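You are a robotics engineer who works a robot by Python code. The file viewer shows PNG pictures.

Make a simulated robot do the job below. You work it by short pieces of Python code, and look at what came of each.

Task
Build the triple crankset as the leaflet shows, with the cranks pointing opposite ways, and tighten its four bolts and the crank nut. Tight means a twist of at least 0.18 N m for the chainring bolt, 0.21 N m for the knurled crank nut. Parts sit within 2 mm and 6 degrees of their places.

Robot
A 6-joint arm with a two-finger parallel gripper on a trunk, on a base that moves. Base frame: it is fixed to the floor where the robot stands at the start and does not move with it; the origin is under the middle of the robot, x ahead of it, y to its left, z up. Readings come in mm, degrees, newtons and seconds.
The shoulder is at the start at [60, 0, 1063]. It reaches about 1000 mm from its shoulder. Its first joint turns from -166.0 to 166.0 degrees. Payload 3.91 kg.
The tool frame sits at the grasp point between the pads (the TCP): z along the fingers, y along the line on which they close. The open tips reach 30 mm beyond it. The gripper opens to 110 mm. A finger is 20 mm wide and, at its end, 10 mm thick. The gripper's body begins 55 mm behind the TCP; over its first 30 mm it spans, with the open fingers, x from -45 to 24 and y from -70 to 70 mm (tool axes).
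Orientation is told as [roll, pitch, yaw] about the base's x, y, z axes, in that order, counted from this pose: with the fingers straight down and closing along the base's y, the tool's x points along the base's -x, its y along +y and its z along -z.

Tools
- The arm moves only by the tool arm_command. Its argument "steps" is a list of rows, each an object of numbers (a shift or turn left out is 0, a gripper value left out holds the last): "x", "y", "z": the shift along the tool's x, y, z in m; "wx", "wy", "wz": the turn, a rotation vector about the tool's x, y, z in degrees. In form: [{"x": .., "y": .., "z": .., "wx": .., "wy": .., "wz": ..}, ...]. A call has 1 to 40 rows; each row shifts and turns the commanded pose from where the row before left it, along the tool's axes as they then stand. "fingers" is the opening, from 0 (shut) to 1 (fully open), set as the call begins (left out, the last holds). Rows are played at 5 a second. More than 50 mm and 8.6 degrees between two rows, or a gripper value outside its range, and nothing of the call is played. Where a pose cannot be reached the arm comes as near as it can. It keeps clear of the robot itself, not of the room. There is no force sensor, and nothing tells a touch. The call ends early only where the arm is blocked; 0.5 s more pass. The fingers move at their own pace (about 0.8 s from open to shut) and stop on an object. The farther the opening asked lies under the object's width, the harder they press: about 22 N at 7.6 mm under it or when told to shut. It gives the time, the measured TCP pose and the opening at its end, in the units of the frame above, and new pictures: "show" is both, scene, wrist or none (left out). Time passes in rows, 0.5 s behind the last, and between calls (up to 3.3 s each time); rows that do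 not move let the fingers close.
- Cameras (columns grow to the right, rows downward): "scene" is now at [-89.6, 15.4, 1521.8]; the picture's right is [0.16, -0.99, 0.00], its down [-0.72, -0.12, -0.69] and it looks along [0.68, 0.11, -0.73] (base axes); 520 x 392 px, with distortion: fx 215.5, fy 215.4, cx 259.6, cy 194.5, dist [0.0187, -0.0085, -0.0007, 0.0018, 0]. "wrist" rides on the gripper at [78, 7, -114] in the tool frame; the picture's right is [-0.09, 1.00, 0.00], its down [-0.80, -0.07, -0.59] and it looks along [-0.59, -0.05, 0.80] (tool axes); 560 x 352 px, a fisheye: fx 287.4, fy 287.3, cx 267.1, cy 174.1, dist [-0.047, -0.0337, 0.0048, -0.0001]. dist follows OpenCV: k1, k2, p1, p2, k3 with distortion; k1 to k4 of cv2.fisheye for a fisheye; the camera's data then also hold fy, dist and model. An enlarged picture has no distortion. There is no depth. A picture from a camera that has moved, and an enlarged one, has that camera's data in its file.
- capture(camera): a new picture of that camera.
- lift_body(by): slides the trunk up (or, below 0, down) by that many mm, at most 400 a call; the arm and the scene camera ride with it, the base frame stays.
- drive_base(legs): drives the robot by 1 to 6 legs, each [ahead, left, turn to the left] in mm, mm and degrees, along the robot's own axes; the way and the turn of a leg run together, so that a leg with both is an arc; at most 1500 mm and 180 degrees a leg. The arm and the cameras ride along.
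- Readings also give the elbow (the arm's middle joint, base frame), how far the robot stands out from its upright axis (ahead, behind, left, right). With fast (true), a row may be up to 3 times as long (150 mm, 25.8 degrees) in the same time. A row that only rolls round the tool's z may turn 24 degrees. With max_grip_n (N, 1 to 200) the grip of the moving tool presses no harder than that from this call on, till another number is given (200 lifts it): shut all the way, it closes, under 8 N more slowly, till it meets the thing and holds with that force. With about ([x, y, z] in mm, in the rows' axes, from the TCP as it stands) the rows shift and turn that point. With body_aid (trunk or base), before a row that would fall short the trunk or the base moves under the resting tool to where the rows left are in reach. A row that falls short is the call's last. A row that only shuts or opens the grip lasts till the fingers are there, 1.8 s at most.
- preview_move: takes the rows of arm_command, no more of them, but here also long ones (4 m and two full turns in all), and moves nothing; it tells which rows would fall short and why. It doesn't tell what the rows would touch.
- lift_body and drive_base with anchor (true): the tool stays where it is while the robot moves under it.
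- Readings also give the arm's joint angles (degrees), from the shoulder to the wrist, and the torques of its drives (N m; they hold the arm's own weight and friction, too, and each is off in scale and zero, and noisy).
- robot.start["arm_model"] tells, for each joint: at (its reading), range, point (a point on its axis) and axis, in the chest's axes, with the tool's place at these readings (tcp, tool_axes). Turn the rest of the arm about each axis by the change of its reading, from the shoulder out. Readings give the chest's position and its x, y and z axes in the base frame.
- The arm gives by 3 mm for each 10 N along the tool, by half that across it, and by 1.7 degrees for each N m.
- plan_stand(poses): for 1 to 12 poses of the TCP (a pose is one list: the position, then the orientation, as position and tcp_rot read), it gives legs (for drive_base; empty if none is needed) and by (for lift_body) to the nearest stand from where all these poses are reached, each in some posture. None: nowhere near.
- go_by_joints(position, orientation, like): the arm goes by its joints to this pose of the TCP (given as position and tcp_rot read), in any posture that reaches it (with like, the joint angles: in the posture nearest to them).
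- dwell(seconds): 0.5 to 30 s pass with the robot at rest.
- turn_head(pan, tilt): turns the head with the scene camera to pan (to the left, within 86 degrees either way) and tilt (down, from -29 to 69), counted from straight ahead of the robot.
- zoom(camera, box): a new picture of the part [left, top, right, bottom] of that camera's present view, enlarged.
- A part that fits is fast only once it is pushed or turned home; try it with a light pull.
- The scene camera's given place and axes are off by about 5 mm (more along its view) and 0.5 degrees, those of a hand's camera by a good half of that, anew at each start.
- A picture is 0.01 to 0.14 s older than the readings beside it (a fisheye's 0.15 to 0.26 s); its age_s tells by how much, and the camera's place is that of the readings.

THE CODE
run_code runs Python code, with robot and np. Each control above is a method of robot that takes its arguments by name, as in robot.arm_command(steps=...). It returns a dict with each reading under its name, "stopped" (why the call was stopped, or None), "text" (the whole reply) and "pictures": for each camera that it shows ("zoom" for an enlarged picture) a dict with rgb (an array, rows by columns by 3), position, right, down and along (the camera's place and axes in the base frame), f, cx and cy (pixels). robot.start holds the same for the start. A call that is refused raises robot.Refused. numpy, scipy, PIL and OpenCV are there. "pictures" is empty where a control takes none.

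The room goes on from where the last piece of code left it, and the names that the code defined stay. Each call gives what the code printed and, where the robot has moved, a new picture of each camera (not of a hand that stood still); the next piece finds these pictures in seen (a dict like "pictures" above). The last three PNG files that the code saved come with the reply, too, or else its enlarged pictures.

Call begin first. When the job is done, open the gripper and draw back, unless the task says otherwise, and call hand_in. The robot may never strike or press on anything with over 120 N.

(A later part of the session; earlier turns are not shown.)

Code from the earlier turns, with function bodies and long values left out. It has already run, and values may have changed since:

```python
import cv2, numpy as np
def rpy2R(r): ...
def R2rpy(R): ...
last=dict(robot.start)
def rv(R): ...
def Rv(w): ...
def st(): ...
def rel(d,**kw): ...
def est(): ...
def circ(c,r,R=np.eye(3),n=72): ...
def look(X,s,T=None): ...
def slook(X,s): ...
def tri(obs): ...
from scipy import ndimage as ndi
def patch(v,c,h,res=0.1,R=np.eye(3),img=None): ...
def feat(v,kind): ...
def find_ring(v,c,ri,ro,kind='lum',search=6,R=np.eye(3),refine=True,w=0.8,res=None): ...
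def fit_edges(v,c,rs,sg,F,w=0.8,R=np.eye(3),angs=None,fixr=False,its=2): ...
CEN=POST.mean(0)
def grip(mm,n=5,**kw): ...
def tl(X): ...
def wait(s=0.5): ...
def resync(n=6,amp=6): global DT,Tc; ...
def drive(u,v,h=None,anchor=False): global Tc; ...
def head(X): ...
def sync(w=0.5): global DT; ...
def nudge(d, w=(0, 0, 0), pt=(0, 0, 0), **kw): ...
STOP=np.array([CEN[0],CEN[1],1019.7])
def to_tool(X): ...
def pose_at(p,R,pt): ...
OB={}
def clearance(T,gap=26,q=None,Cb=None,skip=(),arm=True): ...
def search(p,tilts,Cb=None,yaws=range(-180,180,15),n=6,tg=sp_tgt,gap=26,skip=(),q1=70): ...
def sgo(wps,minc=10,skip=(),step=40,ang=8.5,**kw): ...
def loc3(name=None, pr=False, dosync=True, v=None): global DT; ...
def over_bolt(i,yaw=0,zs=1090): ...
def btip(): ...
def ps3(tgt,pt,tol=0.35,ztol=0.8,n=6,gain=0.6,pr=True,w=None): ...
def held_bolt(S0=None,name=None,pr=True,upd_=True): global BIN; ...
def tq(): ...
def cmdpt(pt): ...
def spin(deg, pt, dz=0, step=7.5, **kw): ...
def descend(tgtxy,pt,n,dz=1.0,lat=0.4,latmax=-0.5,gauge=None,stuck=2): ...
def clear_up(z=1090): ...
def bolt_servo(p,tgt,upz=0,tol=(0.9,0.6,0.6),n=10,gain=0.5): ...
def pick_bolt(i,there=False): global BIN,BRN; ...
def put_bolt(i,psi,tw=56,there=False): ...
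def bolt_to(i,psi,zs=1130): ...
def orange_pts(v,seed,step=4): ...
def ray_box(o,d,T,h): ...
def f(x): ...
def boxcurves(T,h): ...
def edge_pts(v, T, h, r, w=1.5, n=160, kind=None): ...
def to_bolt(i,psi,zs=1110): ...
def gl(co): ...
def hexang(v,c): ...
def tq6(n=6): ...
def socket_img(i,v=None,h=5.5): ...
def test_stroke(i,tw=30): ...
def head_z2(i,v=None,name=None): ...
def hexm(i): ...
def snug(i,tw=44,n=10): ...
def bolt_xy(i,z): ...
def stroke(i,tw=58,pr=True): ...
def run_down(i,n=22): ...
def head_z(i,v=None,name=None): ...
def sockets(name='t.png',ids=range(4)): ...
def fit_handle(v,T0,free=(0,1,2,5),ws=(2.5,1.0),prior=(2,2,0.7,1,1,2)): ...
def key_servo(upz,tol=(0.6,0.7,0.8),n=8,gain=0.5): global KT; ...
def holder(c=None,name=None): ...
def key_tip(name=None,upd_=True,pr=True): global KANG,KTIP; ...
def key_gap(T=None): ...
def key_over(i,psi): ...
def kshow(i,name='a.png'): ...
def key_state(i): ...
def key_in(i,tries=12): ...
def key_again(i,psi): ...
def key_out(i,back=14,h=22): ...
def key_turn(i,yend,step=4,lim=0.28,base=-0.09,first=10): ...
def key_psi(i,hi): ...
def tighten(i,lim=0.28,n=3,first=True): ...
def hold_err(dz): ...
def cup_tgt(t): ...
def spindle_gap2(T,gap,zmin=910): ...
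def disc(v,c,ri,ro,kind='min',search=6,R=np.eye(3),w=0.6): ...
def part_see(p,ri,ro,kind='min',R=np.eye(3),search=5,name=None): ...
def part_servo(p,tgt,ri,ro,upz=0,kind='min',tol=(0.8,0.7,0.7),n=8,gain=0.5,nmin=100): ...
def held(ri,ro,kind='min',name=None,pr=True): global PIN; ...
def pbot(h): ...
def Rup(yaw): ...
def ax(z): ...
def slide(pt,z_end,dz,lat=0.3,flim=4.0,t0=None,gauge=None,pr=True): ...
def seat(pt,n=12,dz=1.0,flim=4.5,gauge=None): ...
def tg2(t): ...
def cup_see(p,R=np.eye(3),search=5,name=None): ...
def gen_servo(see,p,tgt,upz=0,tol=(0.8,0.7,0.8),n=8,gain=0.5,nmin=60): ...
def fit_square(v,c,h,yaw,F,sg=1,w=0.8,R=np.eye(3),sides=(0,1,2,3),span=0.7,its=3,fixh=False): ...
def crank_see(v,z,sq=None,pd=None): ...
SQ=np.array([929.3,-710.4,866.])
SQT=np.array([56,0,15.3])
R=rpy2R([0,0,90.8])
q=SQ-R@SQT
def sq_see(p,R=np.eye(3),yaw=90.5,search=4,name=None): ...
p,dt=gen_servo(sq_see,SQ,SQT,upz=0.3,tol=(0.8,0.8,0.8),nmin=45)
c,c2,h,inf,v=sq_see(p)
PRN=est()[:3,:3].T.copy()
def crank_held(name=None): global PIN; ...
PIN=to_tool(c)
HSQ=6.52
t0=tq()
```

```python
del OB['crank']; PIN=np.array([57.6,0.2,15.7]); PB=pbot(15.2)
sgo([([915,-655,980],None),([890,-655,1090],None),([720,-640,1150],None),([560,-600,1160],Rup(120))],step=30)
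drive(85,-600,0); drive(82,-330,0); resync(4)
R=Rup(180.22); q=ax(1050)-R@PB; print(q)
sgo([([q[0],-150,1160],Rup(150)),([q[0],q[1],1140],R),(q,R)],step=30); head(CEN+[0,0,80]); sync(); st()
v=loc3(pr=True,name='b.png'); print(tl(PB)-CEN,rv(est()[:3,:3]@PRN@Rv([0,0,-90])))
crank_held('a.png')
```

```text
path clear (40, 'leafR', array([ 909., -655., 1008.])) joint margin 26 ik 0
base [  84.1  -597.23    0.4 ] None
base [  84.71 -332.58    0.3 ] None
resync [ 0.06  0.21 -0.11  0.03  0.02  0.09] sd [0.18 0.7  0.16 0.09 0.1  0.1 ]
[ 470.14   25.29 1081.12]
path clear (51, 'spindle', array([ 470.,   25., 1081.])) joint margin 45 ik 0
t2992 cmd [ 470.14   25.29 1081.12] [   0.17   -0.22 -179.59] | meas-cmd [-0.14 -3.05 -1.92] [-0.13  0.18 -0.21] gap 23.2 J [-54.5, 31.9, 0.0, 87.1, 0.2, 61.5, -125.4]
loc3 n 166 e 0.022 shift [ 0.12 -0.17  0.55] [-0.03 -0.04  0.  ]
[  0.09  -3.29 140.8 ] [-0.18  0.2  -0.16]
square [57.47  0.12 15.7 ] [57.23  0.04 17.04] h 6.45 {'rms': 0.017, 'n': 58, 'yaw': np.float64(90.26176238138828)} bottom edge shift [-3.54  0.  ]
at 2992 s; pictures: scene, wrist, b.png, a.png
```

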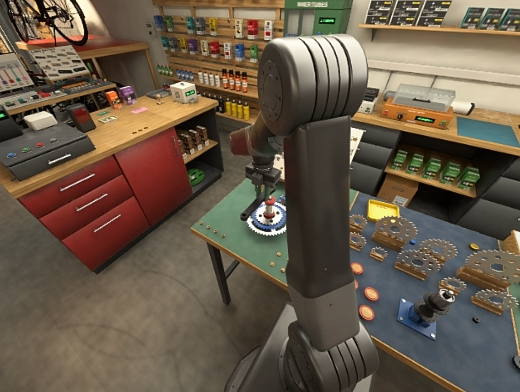

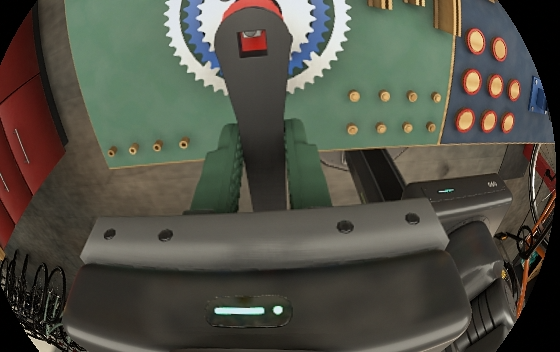

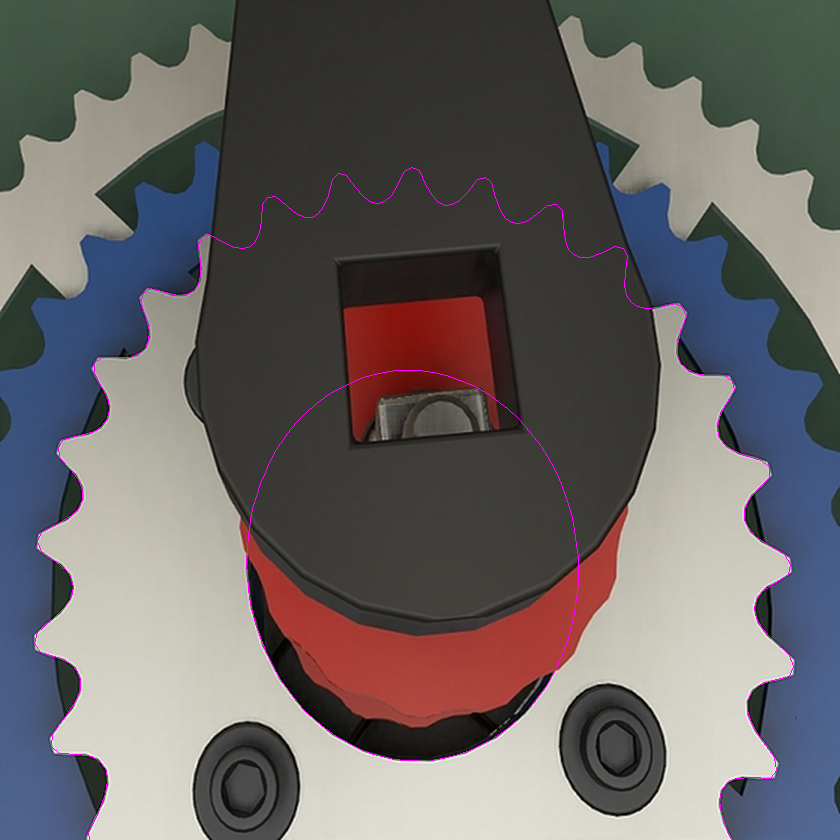

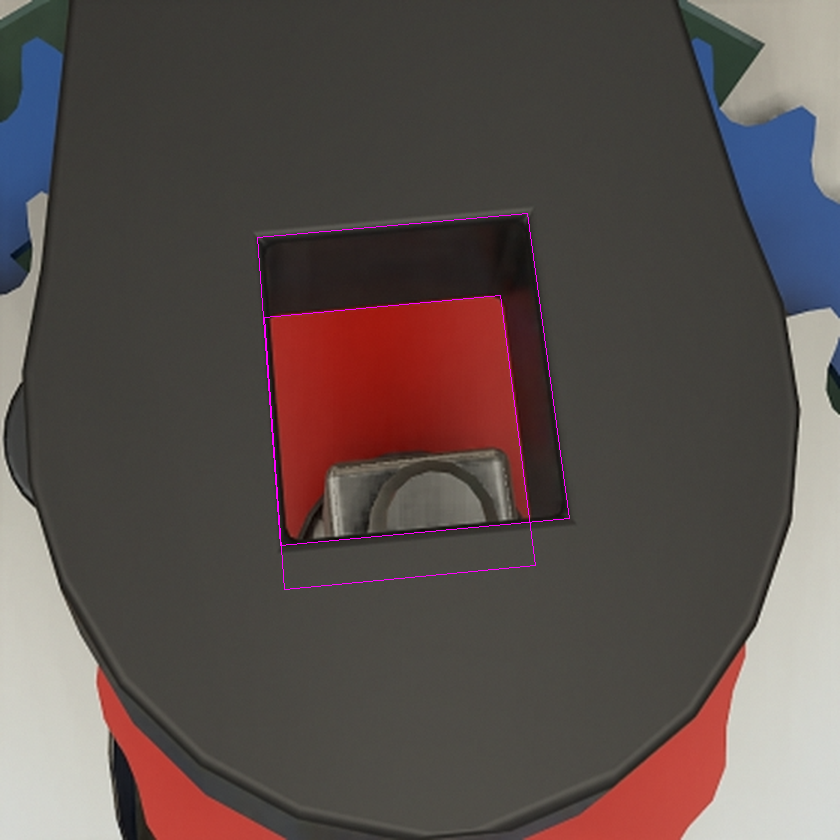

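```python
ps3(ax(1032),PB,tol=1.2,ztol=2,n=3); ps3(ax(1023),PB,tol=0.7,ztol=1.2,n=5,gain=0.45); T0q=tq()
slide(PB,1012,2.5,t0=T0q,lat=0.4,flim=2)
ps3(ax(1010.5),PB,tol=0.4,ztol=1,n=8,gain=0.35)
print(rv(est()[:3,:3]@PRN@Rv([0,0,-90])))
v=look(tl(PIN),14); Rw=est()[:3,:3]@PRN@Rv([0,0,135.2])
v.show('a.png',1.5,curves=[circ(tl(PB),6.2*2**.5,Rw,n=4),circ(ax(1008.0),6*2**.5,Rv([0,0,45.22]),n=4),circ(STOP+[0,0,0.4],3)])
s1=slook(ax(1005)-[40,0,0],70); s1.show('b.png',1.5)
```

```text
n 166 e0.02 err [ -0.09   3.33 -16.48]
  n 168 e0.02 err [-0.51 -1.69 -0.99]
  n 172 e0.02 err [-0.7  -0.12  0.09]
  n 173 e0.02 err [-0.61 -0.15 -8.61]
  n 180 e0.02 err [-0.98  0.18 -0.68]
  n 174 e0.03 err [ 0.26 -0.04 -0.53]
   [  -1.46    0.9  1020.54] n 172 dtq [-0.1  -0.27 -0.11  0.01  0.01]
   [  -0.36    0.47 1018.53] n 178 dtq [-0.07 -0.36  0.04  0.02  0.01]
   [  -0.05    0.19 1016.4 ] n 180 dtq [-0.09 -0.38  0.05  0.03  0.01]
   [  -0.44    1.14 1013.71] n 179 dtq [-0.06 -0.58  0.04  0.01  0.  ]
   [   0.43    0.49 1011.64] n 181 dtq [-0.12 -0.56  0.11  0.01  0.  ]
  n 182 e0.02 err [-0.32 -0.54 -1.2 ]
  n 181 e0.02 err [-0.33 -0.49 -1.18]
  n 180 e0.02 err [-0.15  0.7  -0.47]
  n 180 e0.02 err [ 0.09  0.27 -0.31]
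[-0.23  0.17 -0.15]
at 3008 s; pictures: scene, wrist, a.png, b.png
```

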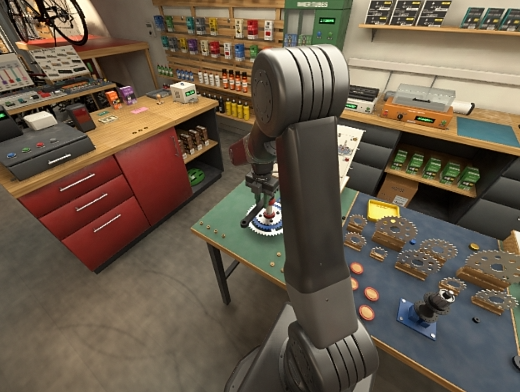

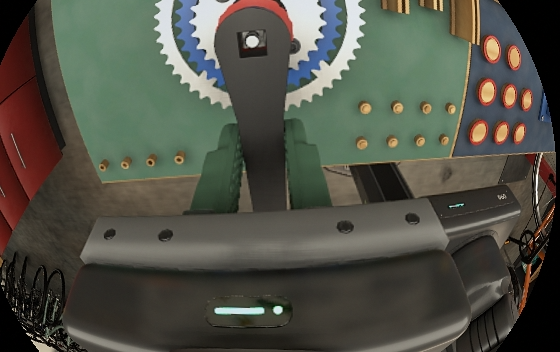

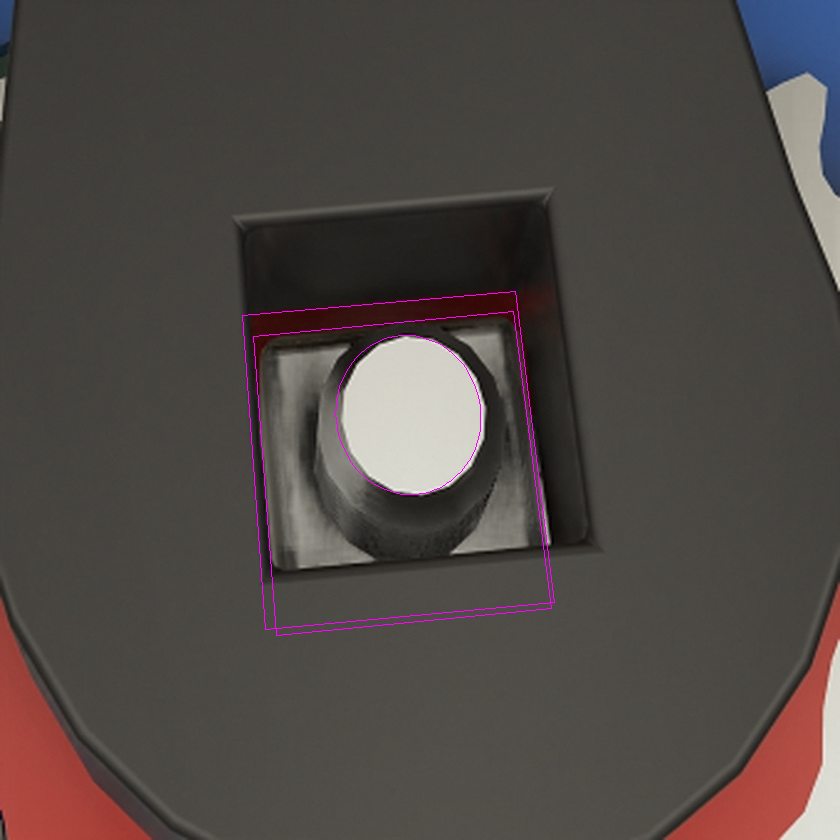

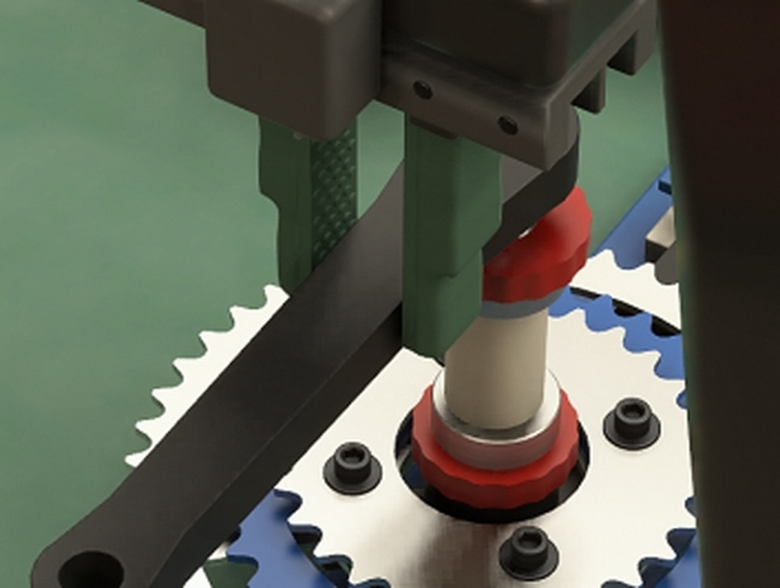

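```python
def crank_g():
    v=loc3();R=est()[:3,:3]@PRN;w=look(tl(PIN),24)
    c,rs,inf=fit_edges(w,tl(PIN),[17.4],[0],ndi.gaussian_filter(feat(w,'R'),0.6),0.9,R,angs=np.arange(200,341,3),its=2)
    print('     hub',to_tool(c),np.round(rs,2),inf['n'],end='');return v
crank_g(); print(); T0q=tq()
ok=slide(PB,1003,1.2,t0=T0q,lat=0.3,flim=2,gauge=crank_g); print(ok)
if ok: ok=slide(PB,996,1.8,t0=T0q,lat=0.3,flim=2.5,gauge=crank_g)
v=look(tl(PIN),24); v.show('a.png',1.5)
s1=slook(ax(1005)-[40,0,0],70); s1.show('b.png',1.5)
```

```text
hub [57.19  0.01 15.7 ] [17.93] 31
     hub [57.18  0.01 15.7 ] [17.94] 31     hub [57.21  0.01 15.7 ] [17.92] 31   [   0.27   -0.74 1009.37] n 184 dtq [-0.05 -0.23 -0.12  0.03  0.06]
     hub [57.53  0.11 15.7 ] [17.79] 24   [  -0.13    0.38 1008.81] n 182 dtq [ 0.05 -0.23  0.04  0.02  0.06]
     hub [57.16 -0.01 15.7 ] [17.95] 31   [  -0.35    0.89 1007.46] n 178 dtq [ 0.09 -0.24 -0.08  0.01  0.04]
     hub [57.21  0.02 15.7 ] [17.92] 32   [  -0.03    0.28 1006.2 ] n 184 dtq [-0.26 -0.03 -0.32  0.08 -0.04]
     hub [57.16 -0.01 15.7 ] [17.94] 31   [  -0.08   -0.27 1005.36] n 185 dtq [-0.16  0.27  0.96  0.3   0.37]
     hub [57.01 -0.18 15.7 ] [18.01] 34   [   0.05   -0.48 1003.3 ] n 187 dtq [ 0.72  0.15  0.32 -0.09  0.22]
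True
     hub [57.01 -0.18 15.7 ] [18.01] 34     hub [57.  -0.2 15.7] [18.] 35   [   0.37   -0.43 1001.24] n 190 dtq [ 0.7   0.3   0.74 -0.07  0.28]
     hub [57.   -0.21 15.7 ] [18.] 35   [  -0.01   -0.44 1000.2 ] n 189 dtq [-0.39  0.47  1.13  0.3   0.41]
     hub [56.98 -0.21 15.7 ] [18.01] 35   [  0.19  -0.51 997.75] n 191 dtq [ 0.5  -0.03  0.5  -0.03  0.24]
     hub [57.31 -0.1  15.7 ] [17.88] 27   [ -0.08  -0.01 996.13] n 189 dtq [-0.38 -0.01 -0.06  0.13 -0.07]
at 3019 s; pictures: scene, wrist, a.png, b.png
```

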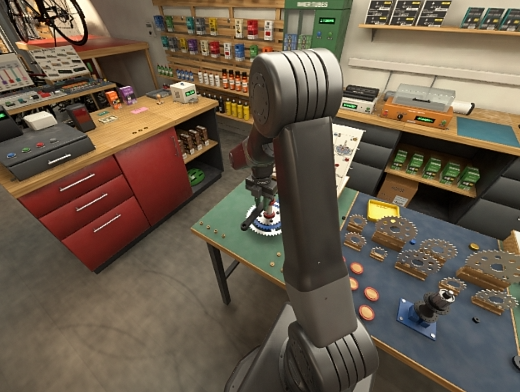

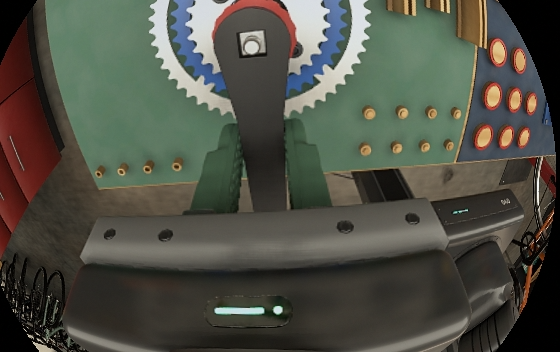

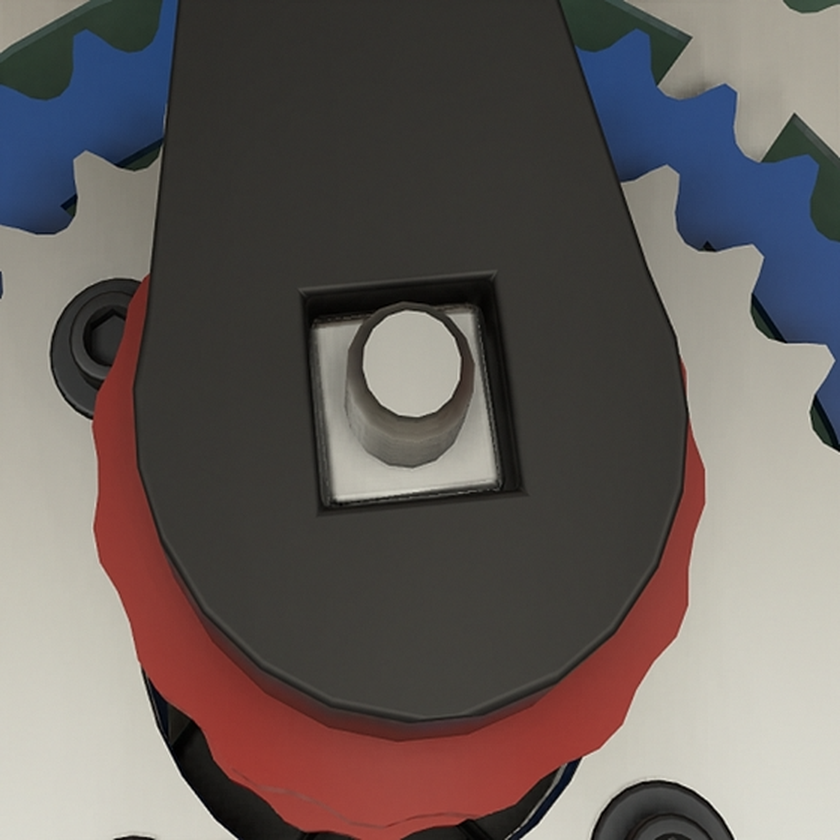

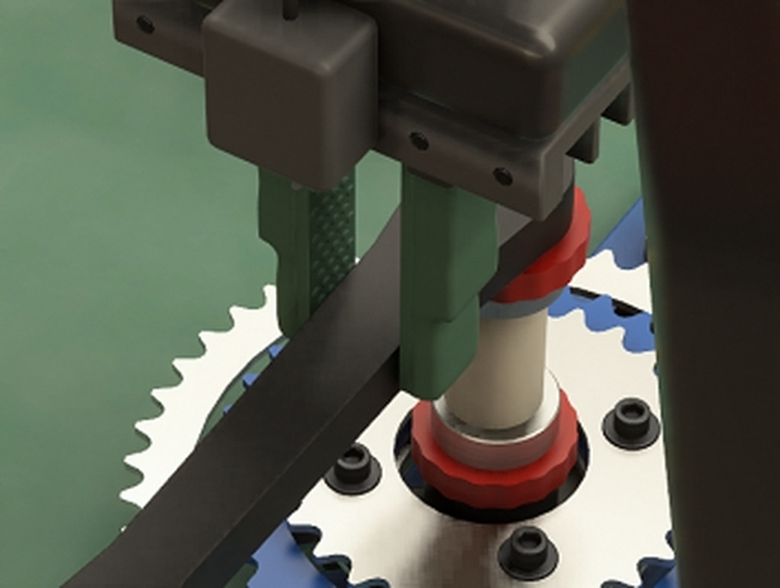

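```python
seat(PB,n=3,dz=0.9,flim=1.2)
grip(44,5); wait(); rel([0,0,25],step=6); rel([0,0,50],step=20)
OB['crank']=np.array([[CEN[0]-s_,CEN[1]+w_,z] for s_ in np.arange(-17,184,10) for w_ in (-13,13) for z in (995,1010)])
sgo([([470,25,1140],None),([490,0,1150],[0,0,135]),([528,-20,1140],[0,0,90]),([500,-40,1085],None)]); grip(90,2); loc3(pr=True)
v=look(ax(1000)-[45,0,0],85); v.show('a.png',2,curves=[circ(ax(1009.8),17.7),circ(ax(1009.8)-[170,0.65,0],7)])
s1=slook(ax(980)-[60,0,0],120); s1.show('b.png',2)
```

```text
[  0.05   0.1  995.36] dtq [-0.68  0.54  0.89  0.41  0.34]
   [  0.02   0.08 995.26] dtq [-0.83  1.21  1.32  0.53  0.33]
path clear (59, 'spindle', array([ 500.,  -40., 1085.])) joint margin 44 ik 0
loc3 n 285 e 0.031 shift [ 0.33 -0.56  0.85] [-0.09  0.05  0.02]
at 3031 s; pictures: scene, wrist, a.png, b.png
```

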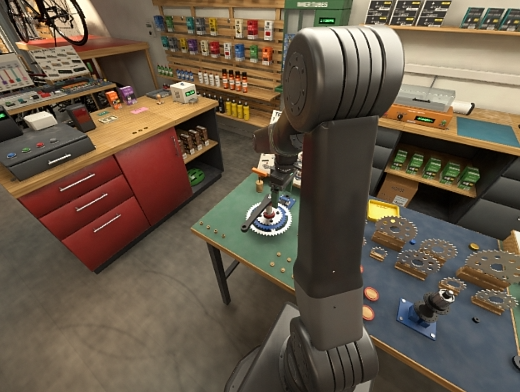

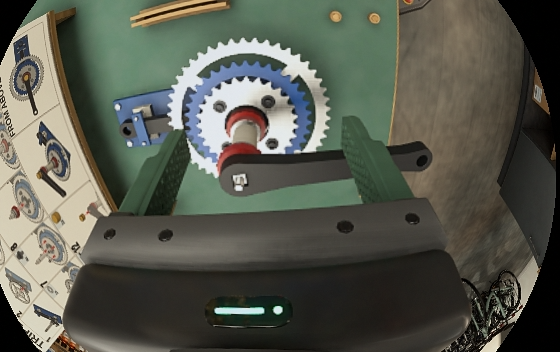

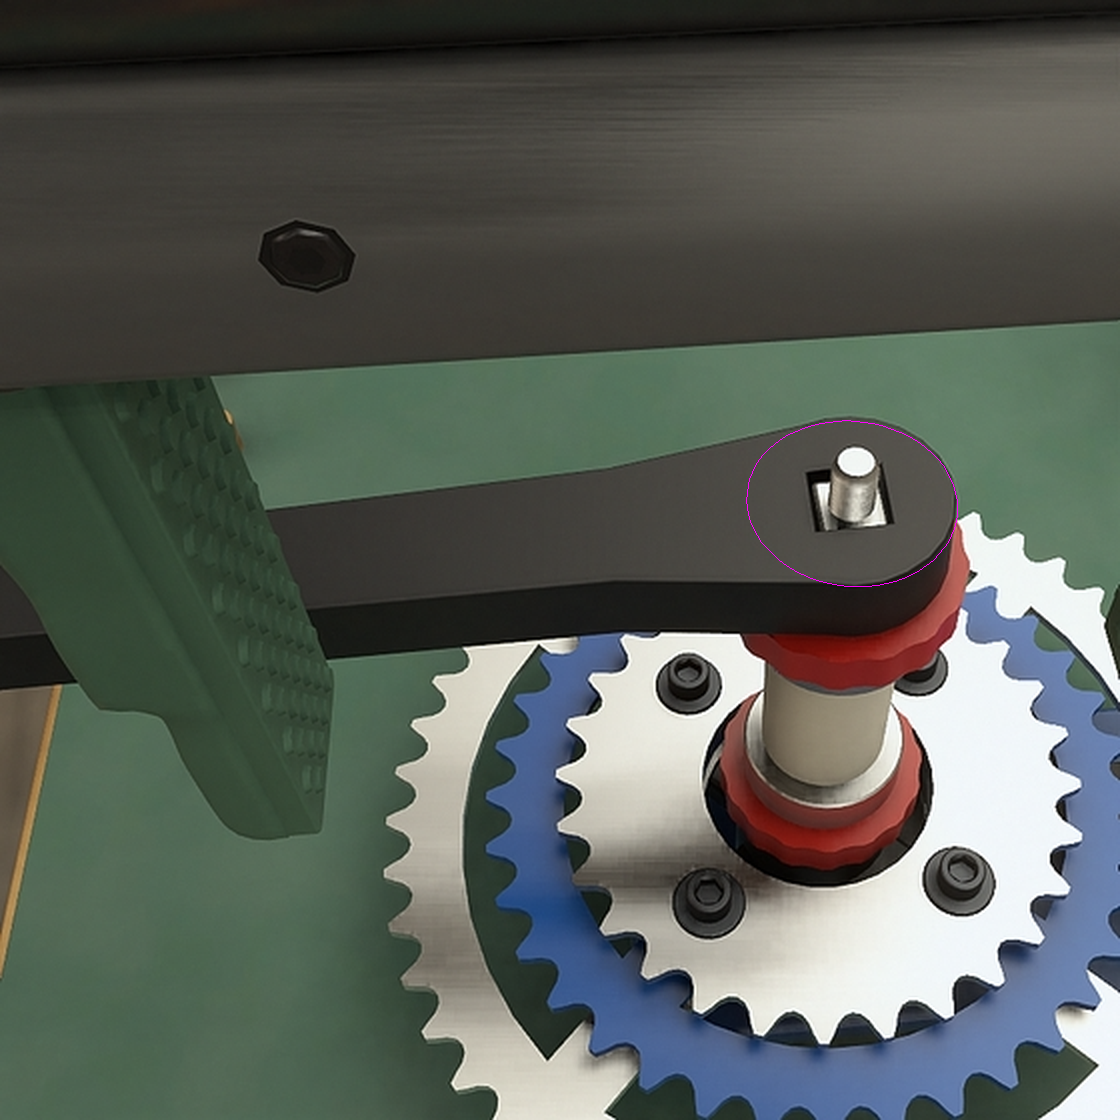

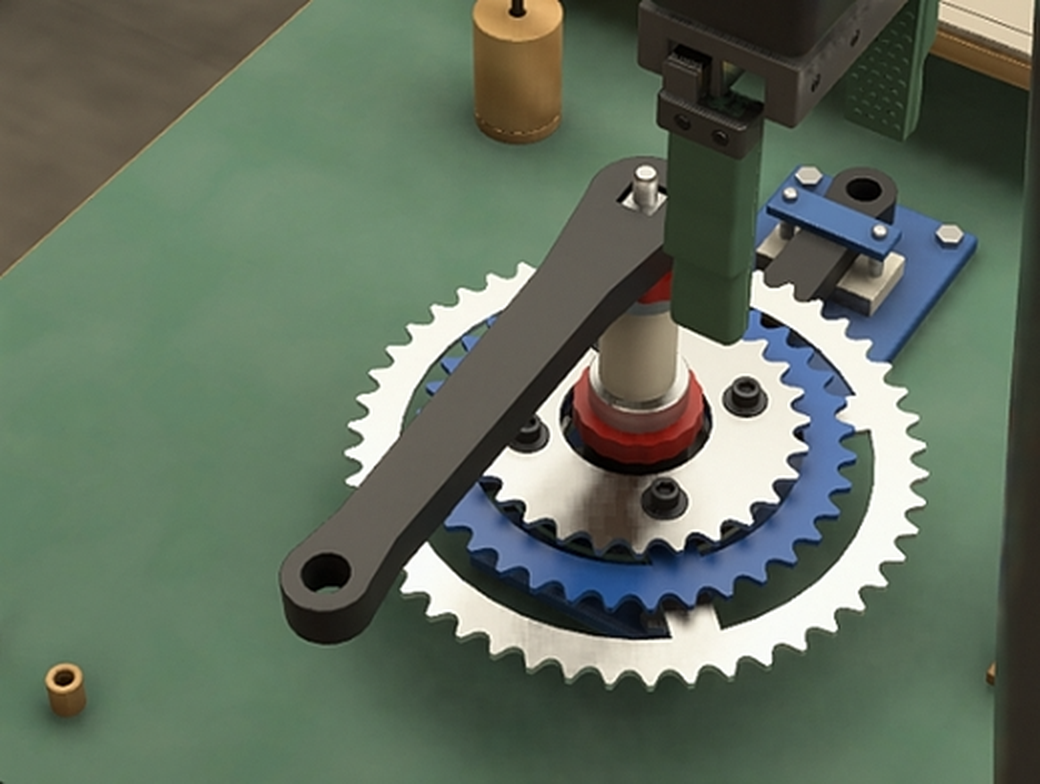

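```python
def crank_pose():
    v=look(ax(1010)-[170,0.65,0],22);F=ndi.gaussian_filter(feat(v,'lum'),0.6)
    v.show('a.png',1.5,curves=[circ(ax(1010.5)-[170,0.65,0],6.95)]);return v
vp1=crank_pose()
sgo([([500,-40,1150],None),([520,-330,1170],[0,0,45])]); drive(85,-600,0); drive(112,-600,0); resync(4); head([850,-700,870])
NU=np.array([855,-707,866.]); grip(50,2)
def tgn(t): return np.array([0,0,16.])
search(NU,[0],tg=tgn,gap=44,skip=('nut',),q1=5,n=8,yaws=range(-165,180,15))
```

```text
path clear (76, 'spindle', array([ 500.,  -40., 1107.])) joint margin 44 ik 0
base [  84.35 -595.59    0.2 ] None
base [ 110.17 -597.15    0.3 ] None
resync [ 0.05 -0.57 -0.07 -0.04  0.06  0.05] sd [0.46 0.67 0.78 0.1  0.11 0.11]
   (0, 0, [('leafR', 51), ('spr8', 54), ('gears', 55)], array([ 4., 71., 47., -0., 62., -3.]))
   (0, -165, [('leafR', 47), ('gears', 49), ('spr8', 90)], array([  4.,  71.,  47.,  -0.,  62., 162.]))
   (0, -15, [('leafR', 47), ('gears', 51), ('spr8', 56)], array([ 4., 71., 47., -0., 62., 12.]))
   (0, 15, [('leafR', 47), ('gears', 49), ('spr8', 51)], array([  4.,  71.,  47.,  -0.,  62., -18.]))
   (0, -30, [('gears', 44), ('leafR', 47), ('spr8', 65)], array([ 4., 71., 47., -0., 62., 27.]))
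   (0, 150, [('gears', 44), ('leafR', 47), ('spr8', 90)], array([   4.,   71.,   47.,   -0.,   62., -153.]))
   (0, -150, [('gears', 41), ('leafR', 47), ('spr8', 90)], array([  4.,  71.,  47.,  -0.,  62., 147.]))
   (0, 30, [('gears', 41), ('leafR', 46), ('spr8', 56)], array([  4.,  71.,  47.,  -0.,  62., -33.]))
at 3045 s; pictures: scene, wrist, a.png
```

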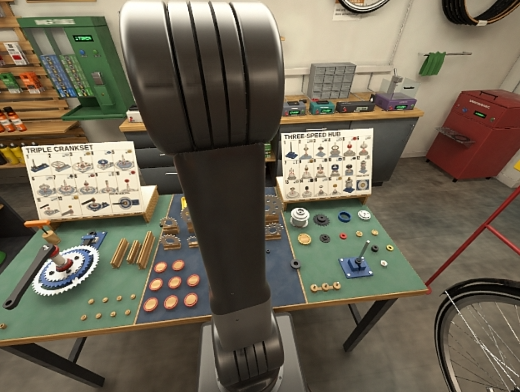

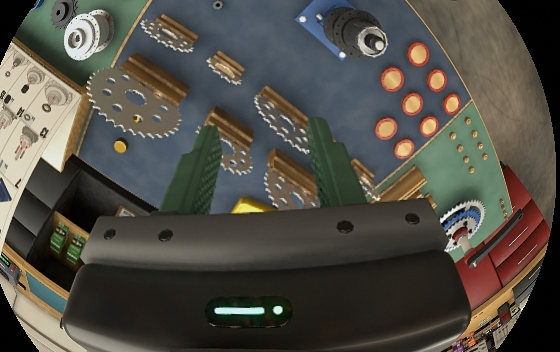

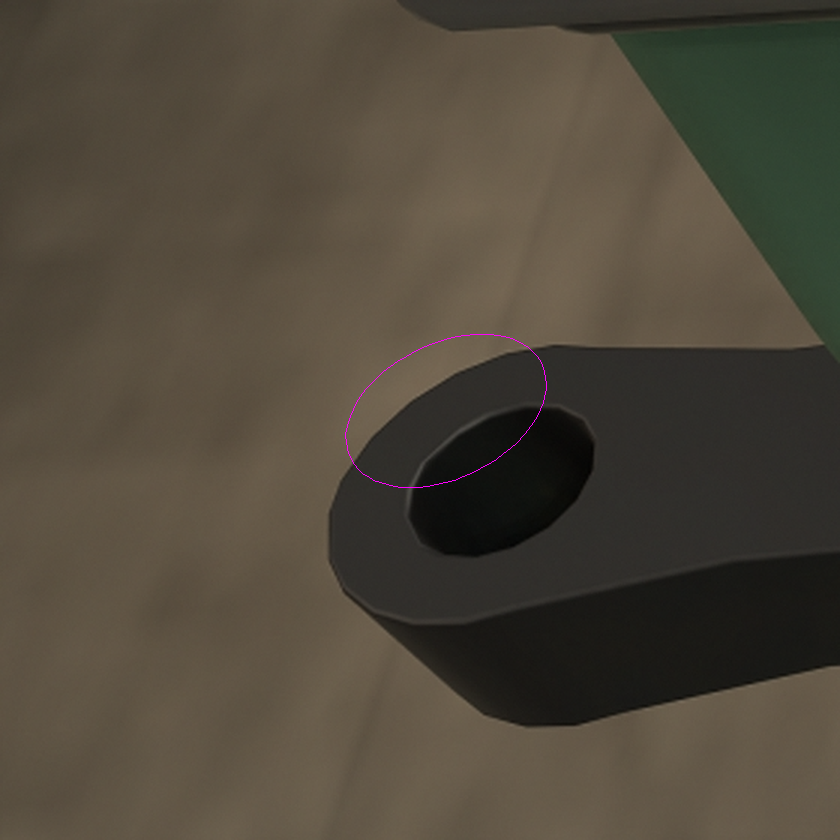

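```python
sgo([([760,-660,1140],[0,0,0]),([850,-700,1100],None),([865,-707,960],None)],skip=('nut',)); sync(); st()
def nut_see(p,R=np.eye(3),search=6,name=None,r=None):
    r=r or RN;v=look(p,24);F=ndi.gaussian_filter(feat(v,'R'),0.6)
    c=find_ring(v,p,0,r,'R',search=search,R=R,refine=False)[0]
    c,rs,inf=fit_edges(v,c,[r],[-1],F,0.7,R,its=3);o=v.T[:3,3];c2=o+(c-o)*r/rs[0]
    if name: v.show(name,1.5,curves=[circ(c,rs[0],R)])
    return c,c2,rs[0],inf,v
RN=13.5
c,c2,r,inf,vn2=nut_see(NU,name='a.png'); print(c,r,inf)
sgo([([835,-700,935],None)],skip=('nut',)); sync()
cb,c2,r,inf,vn3=nut_see(NU,name='b.png'); print(cb,r,inf); print(tri([(vn2,vn2.proj(c)),(vn3,vn3.proj(cb))]))
```

```text
path clear (44, 'leafR', array([ 865., -707.,  960.])) joint margin 31 ik 0
t3049 cmd [ 865. -707.  960.] [-0.  0. -0.] | meas-cmd [-2.28 -0.19  4.2 ] [ 0.2  0.2 -0.1] gap 50.2 J [3.8, 65.4, 0.0, 43.5, 0.2, 71.0, -3.4]
[ 853.01 -708.48  866.  ] 13.216200651391166 {'rms': 0.095, 'n': 57}
path clear (34, 'spr8', array([ 835., -700.,  935.])) joint margin 47 ik 0
[ 852.8  -707.89  866.  ] 13.320327439584682 {'rms': 0.124, 'n': 59}
(array([ 853.66, -708.32,  864.24]), array([0.26, 0.26]))
at 3050 s; pictures: scene, wrist, a.png, b.png
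```

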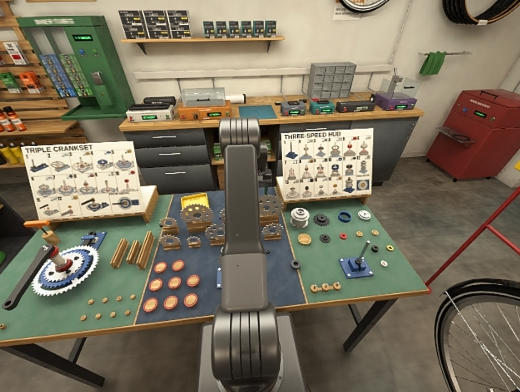

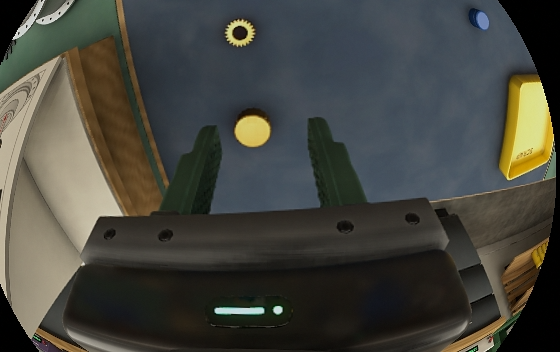

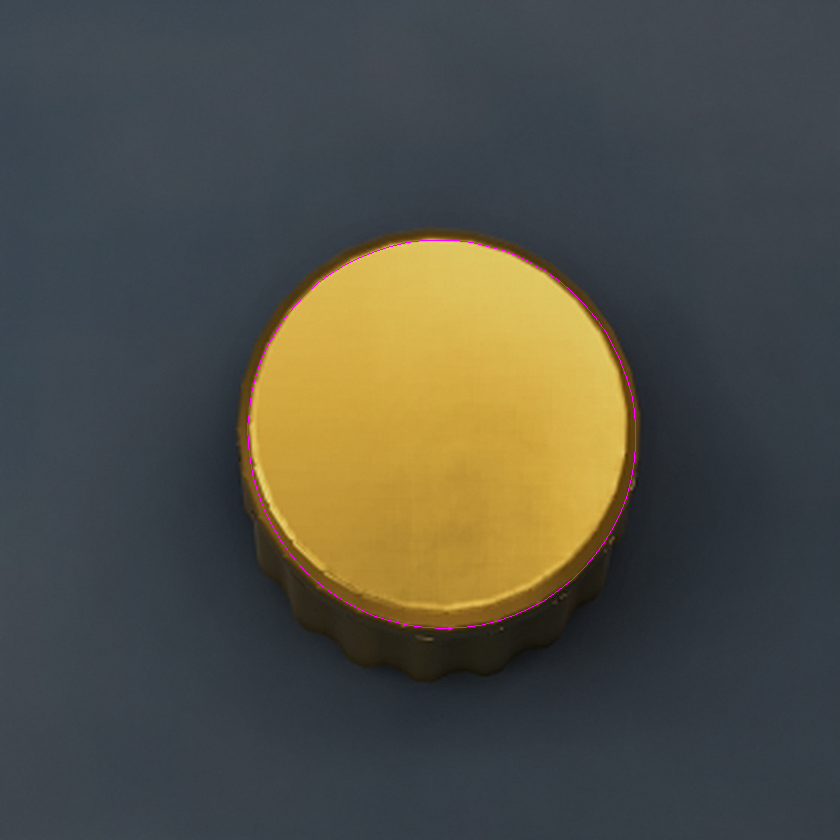

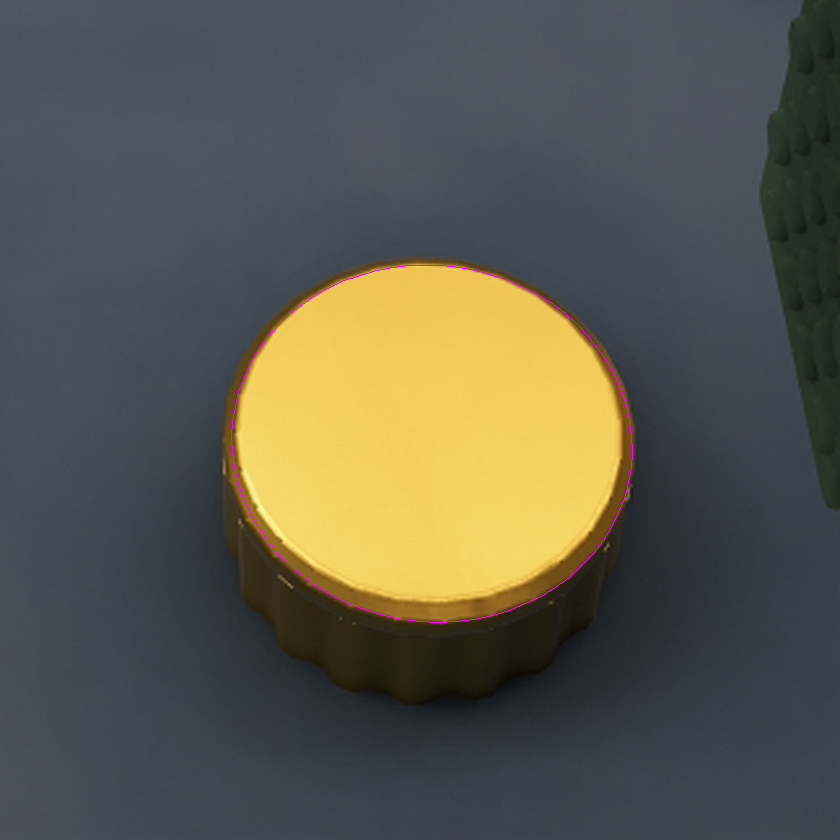

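```python
def nut_fit(v,p,R=np.eye(3),search=6):
    F=ndi.gaussian_filter(feat(v,'R'),0.6);c=find_ring(v,p,0,RN,'R',search=search,R=R,refine=False)[0] if search else np.array(p,float)
    return fit_edges(v,c,[RN],[-1],F,0.45,R,its=3)
RN=12.8
for z in (864,865,866,867):
    for v in (vn2,vn3):
        c,rs,inf=nut_fit(v,[853.3,-708.3,z]); print(z,c,rs,inf)
c,rs,inf=nut_fit(vn3,[853.3,-708.3,866])
vn3.show('a.png',2,curves=[circ(c,rs[0]),circ(c-[0,0,1],13.7),circ(c-[0,0,16],14),circ(c-[0,0,14],14)])
```

```text
864 [ 854.2 -708.4  864. ] [np.float64(12.903087492639974)] {'rms': 0.048, 'n': 68}
864 [ 854.52 -707.95  864.  ] [np.float64(12.913766211983523)] {'rms': 0.054, 'n': 70}
865 [ 853.86 -708.36  865.  ] [np.float64(12.843002741640994)] {'rms': 0.048, 'n': 68}
865 [ 853.98 -707.85  865.  ] [np.float64(12.848945593006569)] {'rms': 0.051, 'n': 68}
866 [ 853.53 -708.31  866.  ] [np.float64(12.783013372895386)] {'rms': 0.053, 'n': 69}
866 [ 853.45 -707.75  866.  ] [np.float64(12.775633617975334)] {'rms': 0.054, 'n': 69}
867 [ 853.2  -708.27  867.  ] [np.float64(12.724111272762265)] {'rms': 0.047, 'n': 70}
867 [ 852.92 -707.64  867.  ] [np.float64(12.708950806114816)] {'rms': 0.051, 'n': 68}
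at 3050 s; pictures: a.png
```

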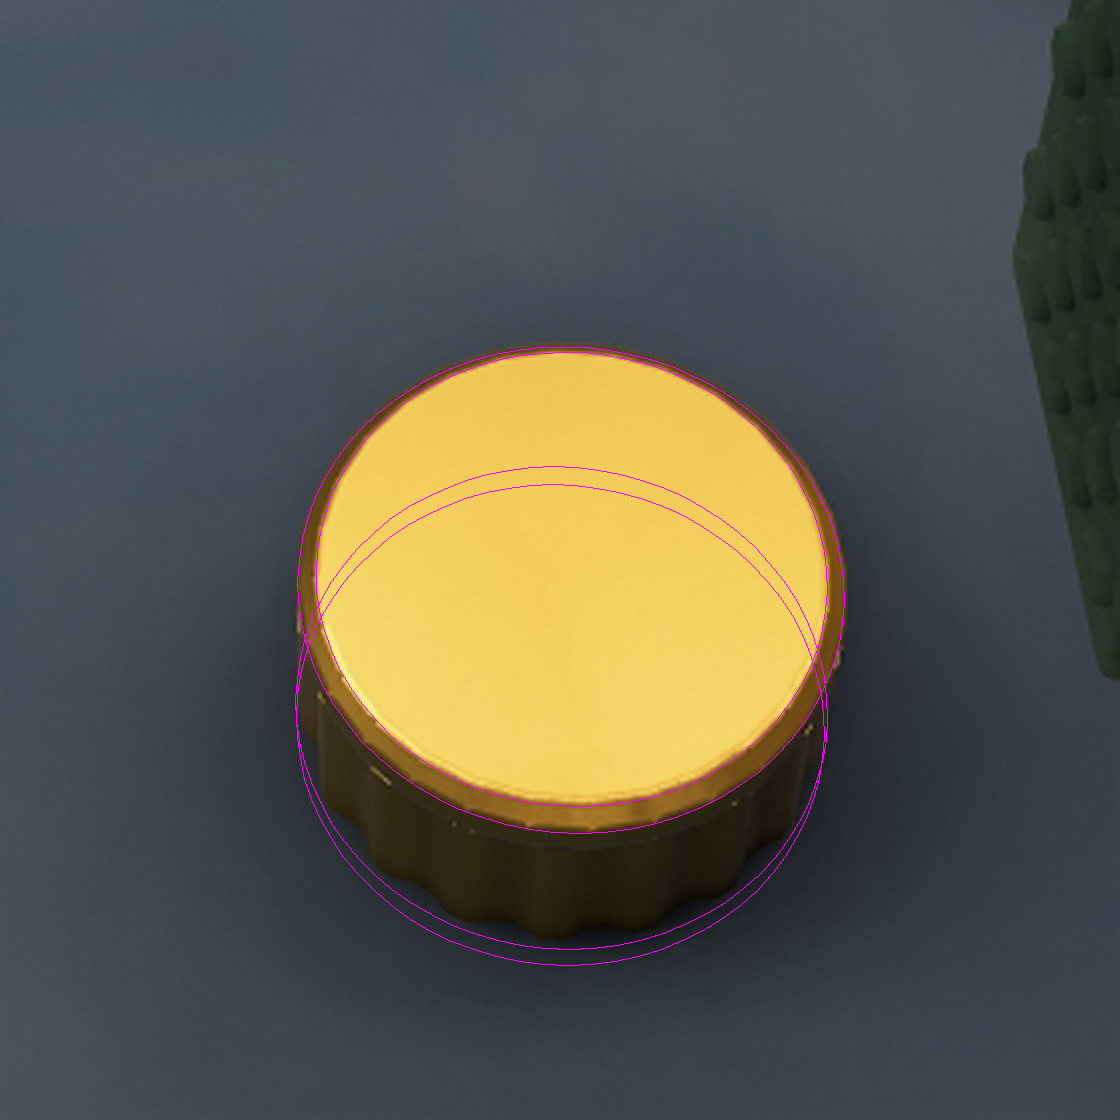

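```python
RN=12.96; NU=np.array([854.8,-708.2,863.]); NT=np.array([0,0,19.0])
def nut_see(p,R=np.eye(3),search=4,name=None):
    v=look(p,22);c,rs,inf=nut_fit(v,p,R,search);o=v.T[:3,3];c2=o+(c-o)*RN/rs[0]
    if name: v.show(name,1.5,curves=[circ(c,rs[0],R),circ(c-R[:,2]*13,14,R)])
    return c,c2,rs[0],inf,v
grip(44,2); sgo([([855,-708,925],None)],skip=('nut',))
gen_servo(nut_see,NU,NT,upz=18,tol=(1.5,1.5,2),n=3,nmin=45); p,dt=gen_servo(nut_see,NU,NT,tol=(0.5,0.8,0.7),nmin=45)
assert abs(dt[1])<1.3
sync(); PRN=est()[:3,:3].T.copy(); YAW0=0; z_=to_tool(p)
grip(0,6); wait(); sync(); st()
assert 25.5<last['finger_gap']<29
rel([0,0,8],step=3); rel([0,0,40],step=12); sync()
c,c2,r,inf,v=nut_see(tl(NT),est()[:3,:3]@PRN,name='a.png'); print(z_,to_tool(c),to_tool(c2),r,inf)
```

```text
path clear (43, 'leafR', array([ 855., -708.,  925.])) joint margin 45 ik 0
  part [ 855.71 -708.69  863.  ] z by size 863.0 12.96026002477163 err [-0.49 -0.12 -0.69] 2
  part [ 855.25 -709.41  863.  ] z by size 863.9 13.045412511821116 err [ 0.27 -0.26 -0.31] 6
t3065 cmd [ 854.92 -709.47  880.83] [-0.  0. -0.] | meas-cmd [-0.75  0.67  1.07] [ 0.1 -0.1 -0.2] gap 26.8 J [4.0, 70.8, 0.0, 47.0, 0.2, 61.9, -3.7]
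[-0.21 -0.23 19.31] [-0.09 -0.02 19.  ] [ 0.37  0.03 18.24] 13.033887309527941 {'rms': 0.047, 'n': 62}
at 3068 s; pictures: scene, wrist, a.png
```

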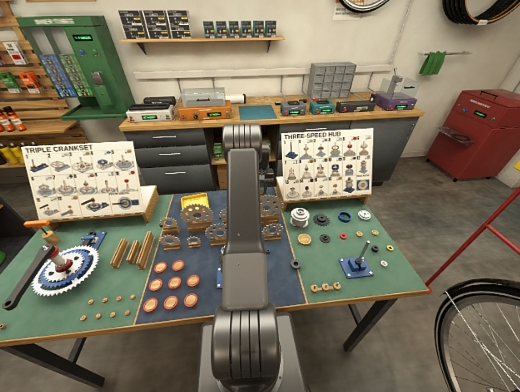

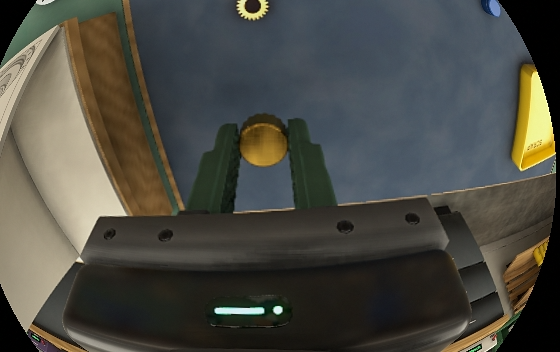

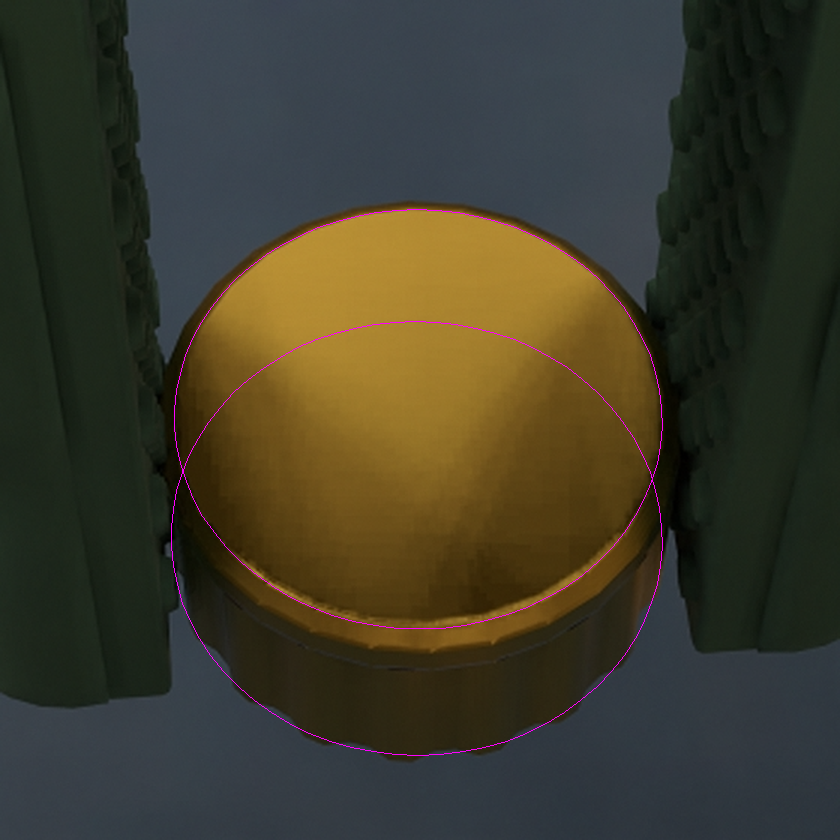

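```python
del OB['nut']; PIN=np.array([0.05,-0.02,18.8]); PB=pbot(13)
sgo([([855,-700,1100],None),([760,-660,1150],None),([540,-600,1160],Rup(60))],step=30)
drive(85,-600,0); drive(82,-330,0); resync(4)
R=Rup(212); q=ax(1050)-R@PB
sgo([([530,-200,1160],Rup(130)),([q[0],q[1],1140],Rup(180)),([q[0],q[1],1130],R),(q,R)],step=30); head(CEN+[0,0,100]); sync(); st()
v=loc3(pr=True,name='b.png'); print(tl(PB)-CEN,rv(est()[:3,:3]@PRN@Rv([0,0,-212])))
ps3(ax(1034),PB,tol=1,ztol=2,n=3)
c,c2,r,inf,v=nut_see(tl(PIN),est()[:3,:3]@PRN); print(to_tool(c),to_tool(c2),r,inf)
v=look(ax(1025),30); v.show('a.png',1.5,curves=[circ(ax(1020.1),3),circ(tl(PB),14),circ(ax(1010.8),17.7)])
```

```text
path clear (43, 'leafR', array([ 855., -708.,  957.])) joint margin 31 ik 0
base [  86.52 -600.78    0.3 ] None
base [  80.07 -325.13    0.7 ] None
resync [-0.68  0.05 -1.5  -0.06 -0.03  0.11] sd [0.49 0.37 0.91 0.1  0.12 0.12]
path clear (32, 'spindle', array([ 528.,   25., 1082.])) joint margin 10 ik 0
t3088 cmd [ 527.58   25.43 1081.8 ] [   0.15    0.17 -148.14] | meas-cmd [ 0.09 -0.38 -2.3 ] [ 0.06 -0.   -0.16] gap 26.8 J [-48.9, 36.0, 0.0, 80.2, -0.1, 63.8, -162.3]
loc3 n 290 e 0.027 shift [ 0.2  -0.17  0.82] [-0.   -0.01 -0.07]
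[  0.01  -1.39 141.09] [ 0.03  0.05 -0.17]
  n 289 e0.03 err [  0.15   1.43 -14.47]
  n 288 e0.03 err [-0.94 -0.31 -1.76]
[ 0.94 -0.38 18.8 ] [ 2.01 -0.26 17.02] 13.1344854117501 {'rms': 0.188, 'n': 24}
at 3091 s; pictures: scene, wrist, b.png, a.png
```

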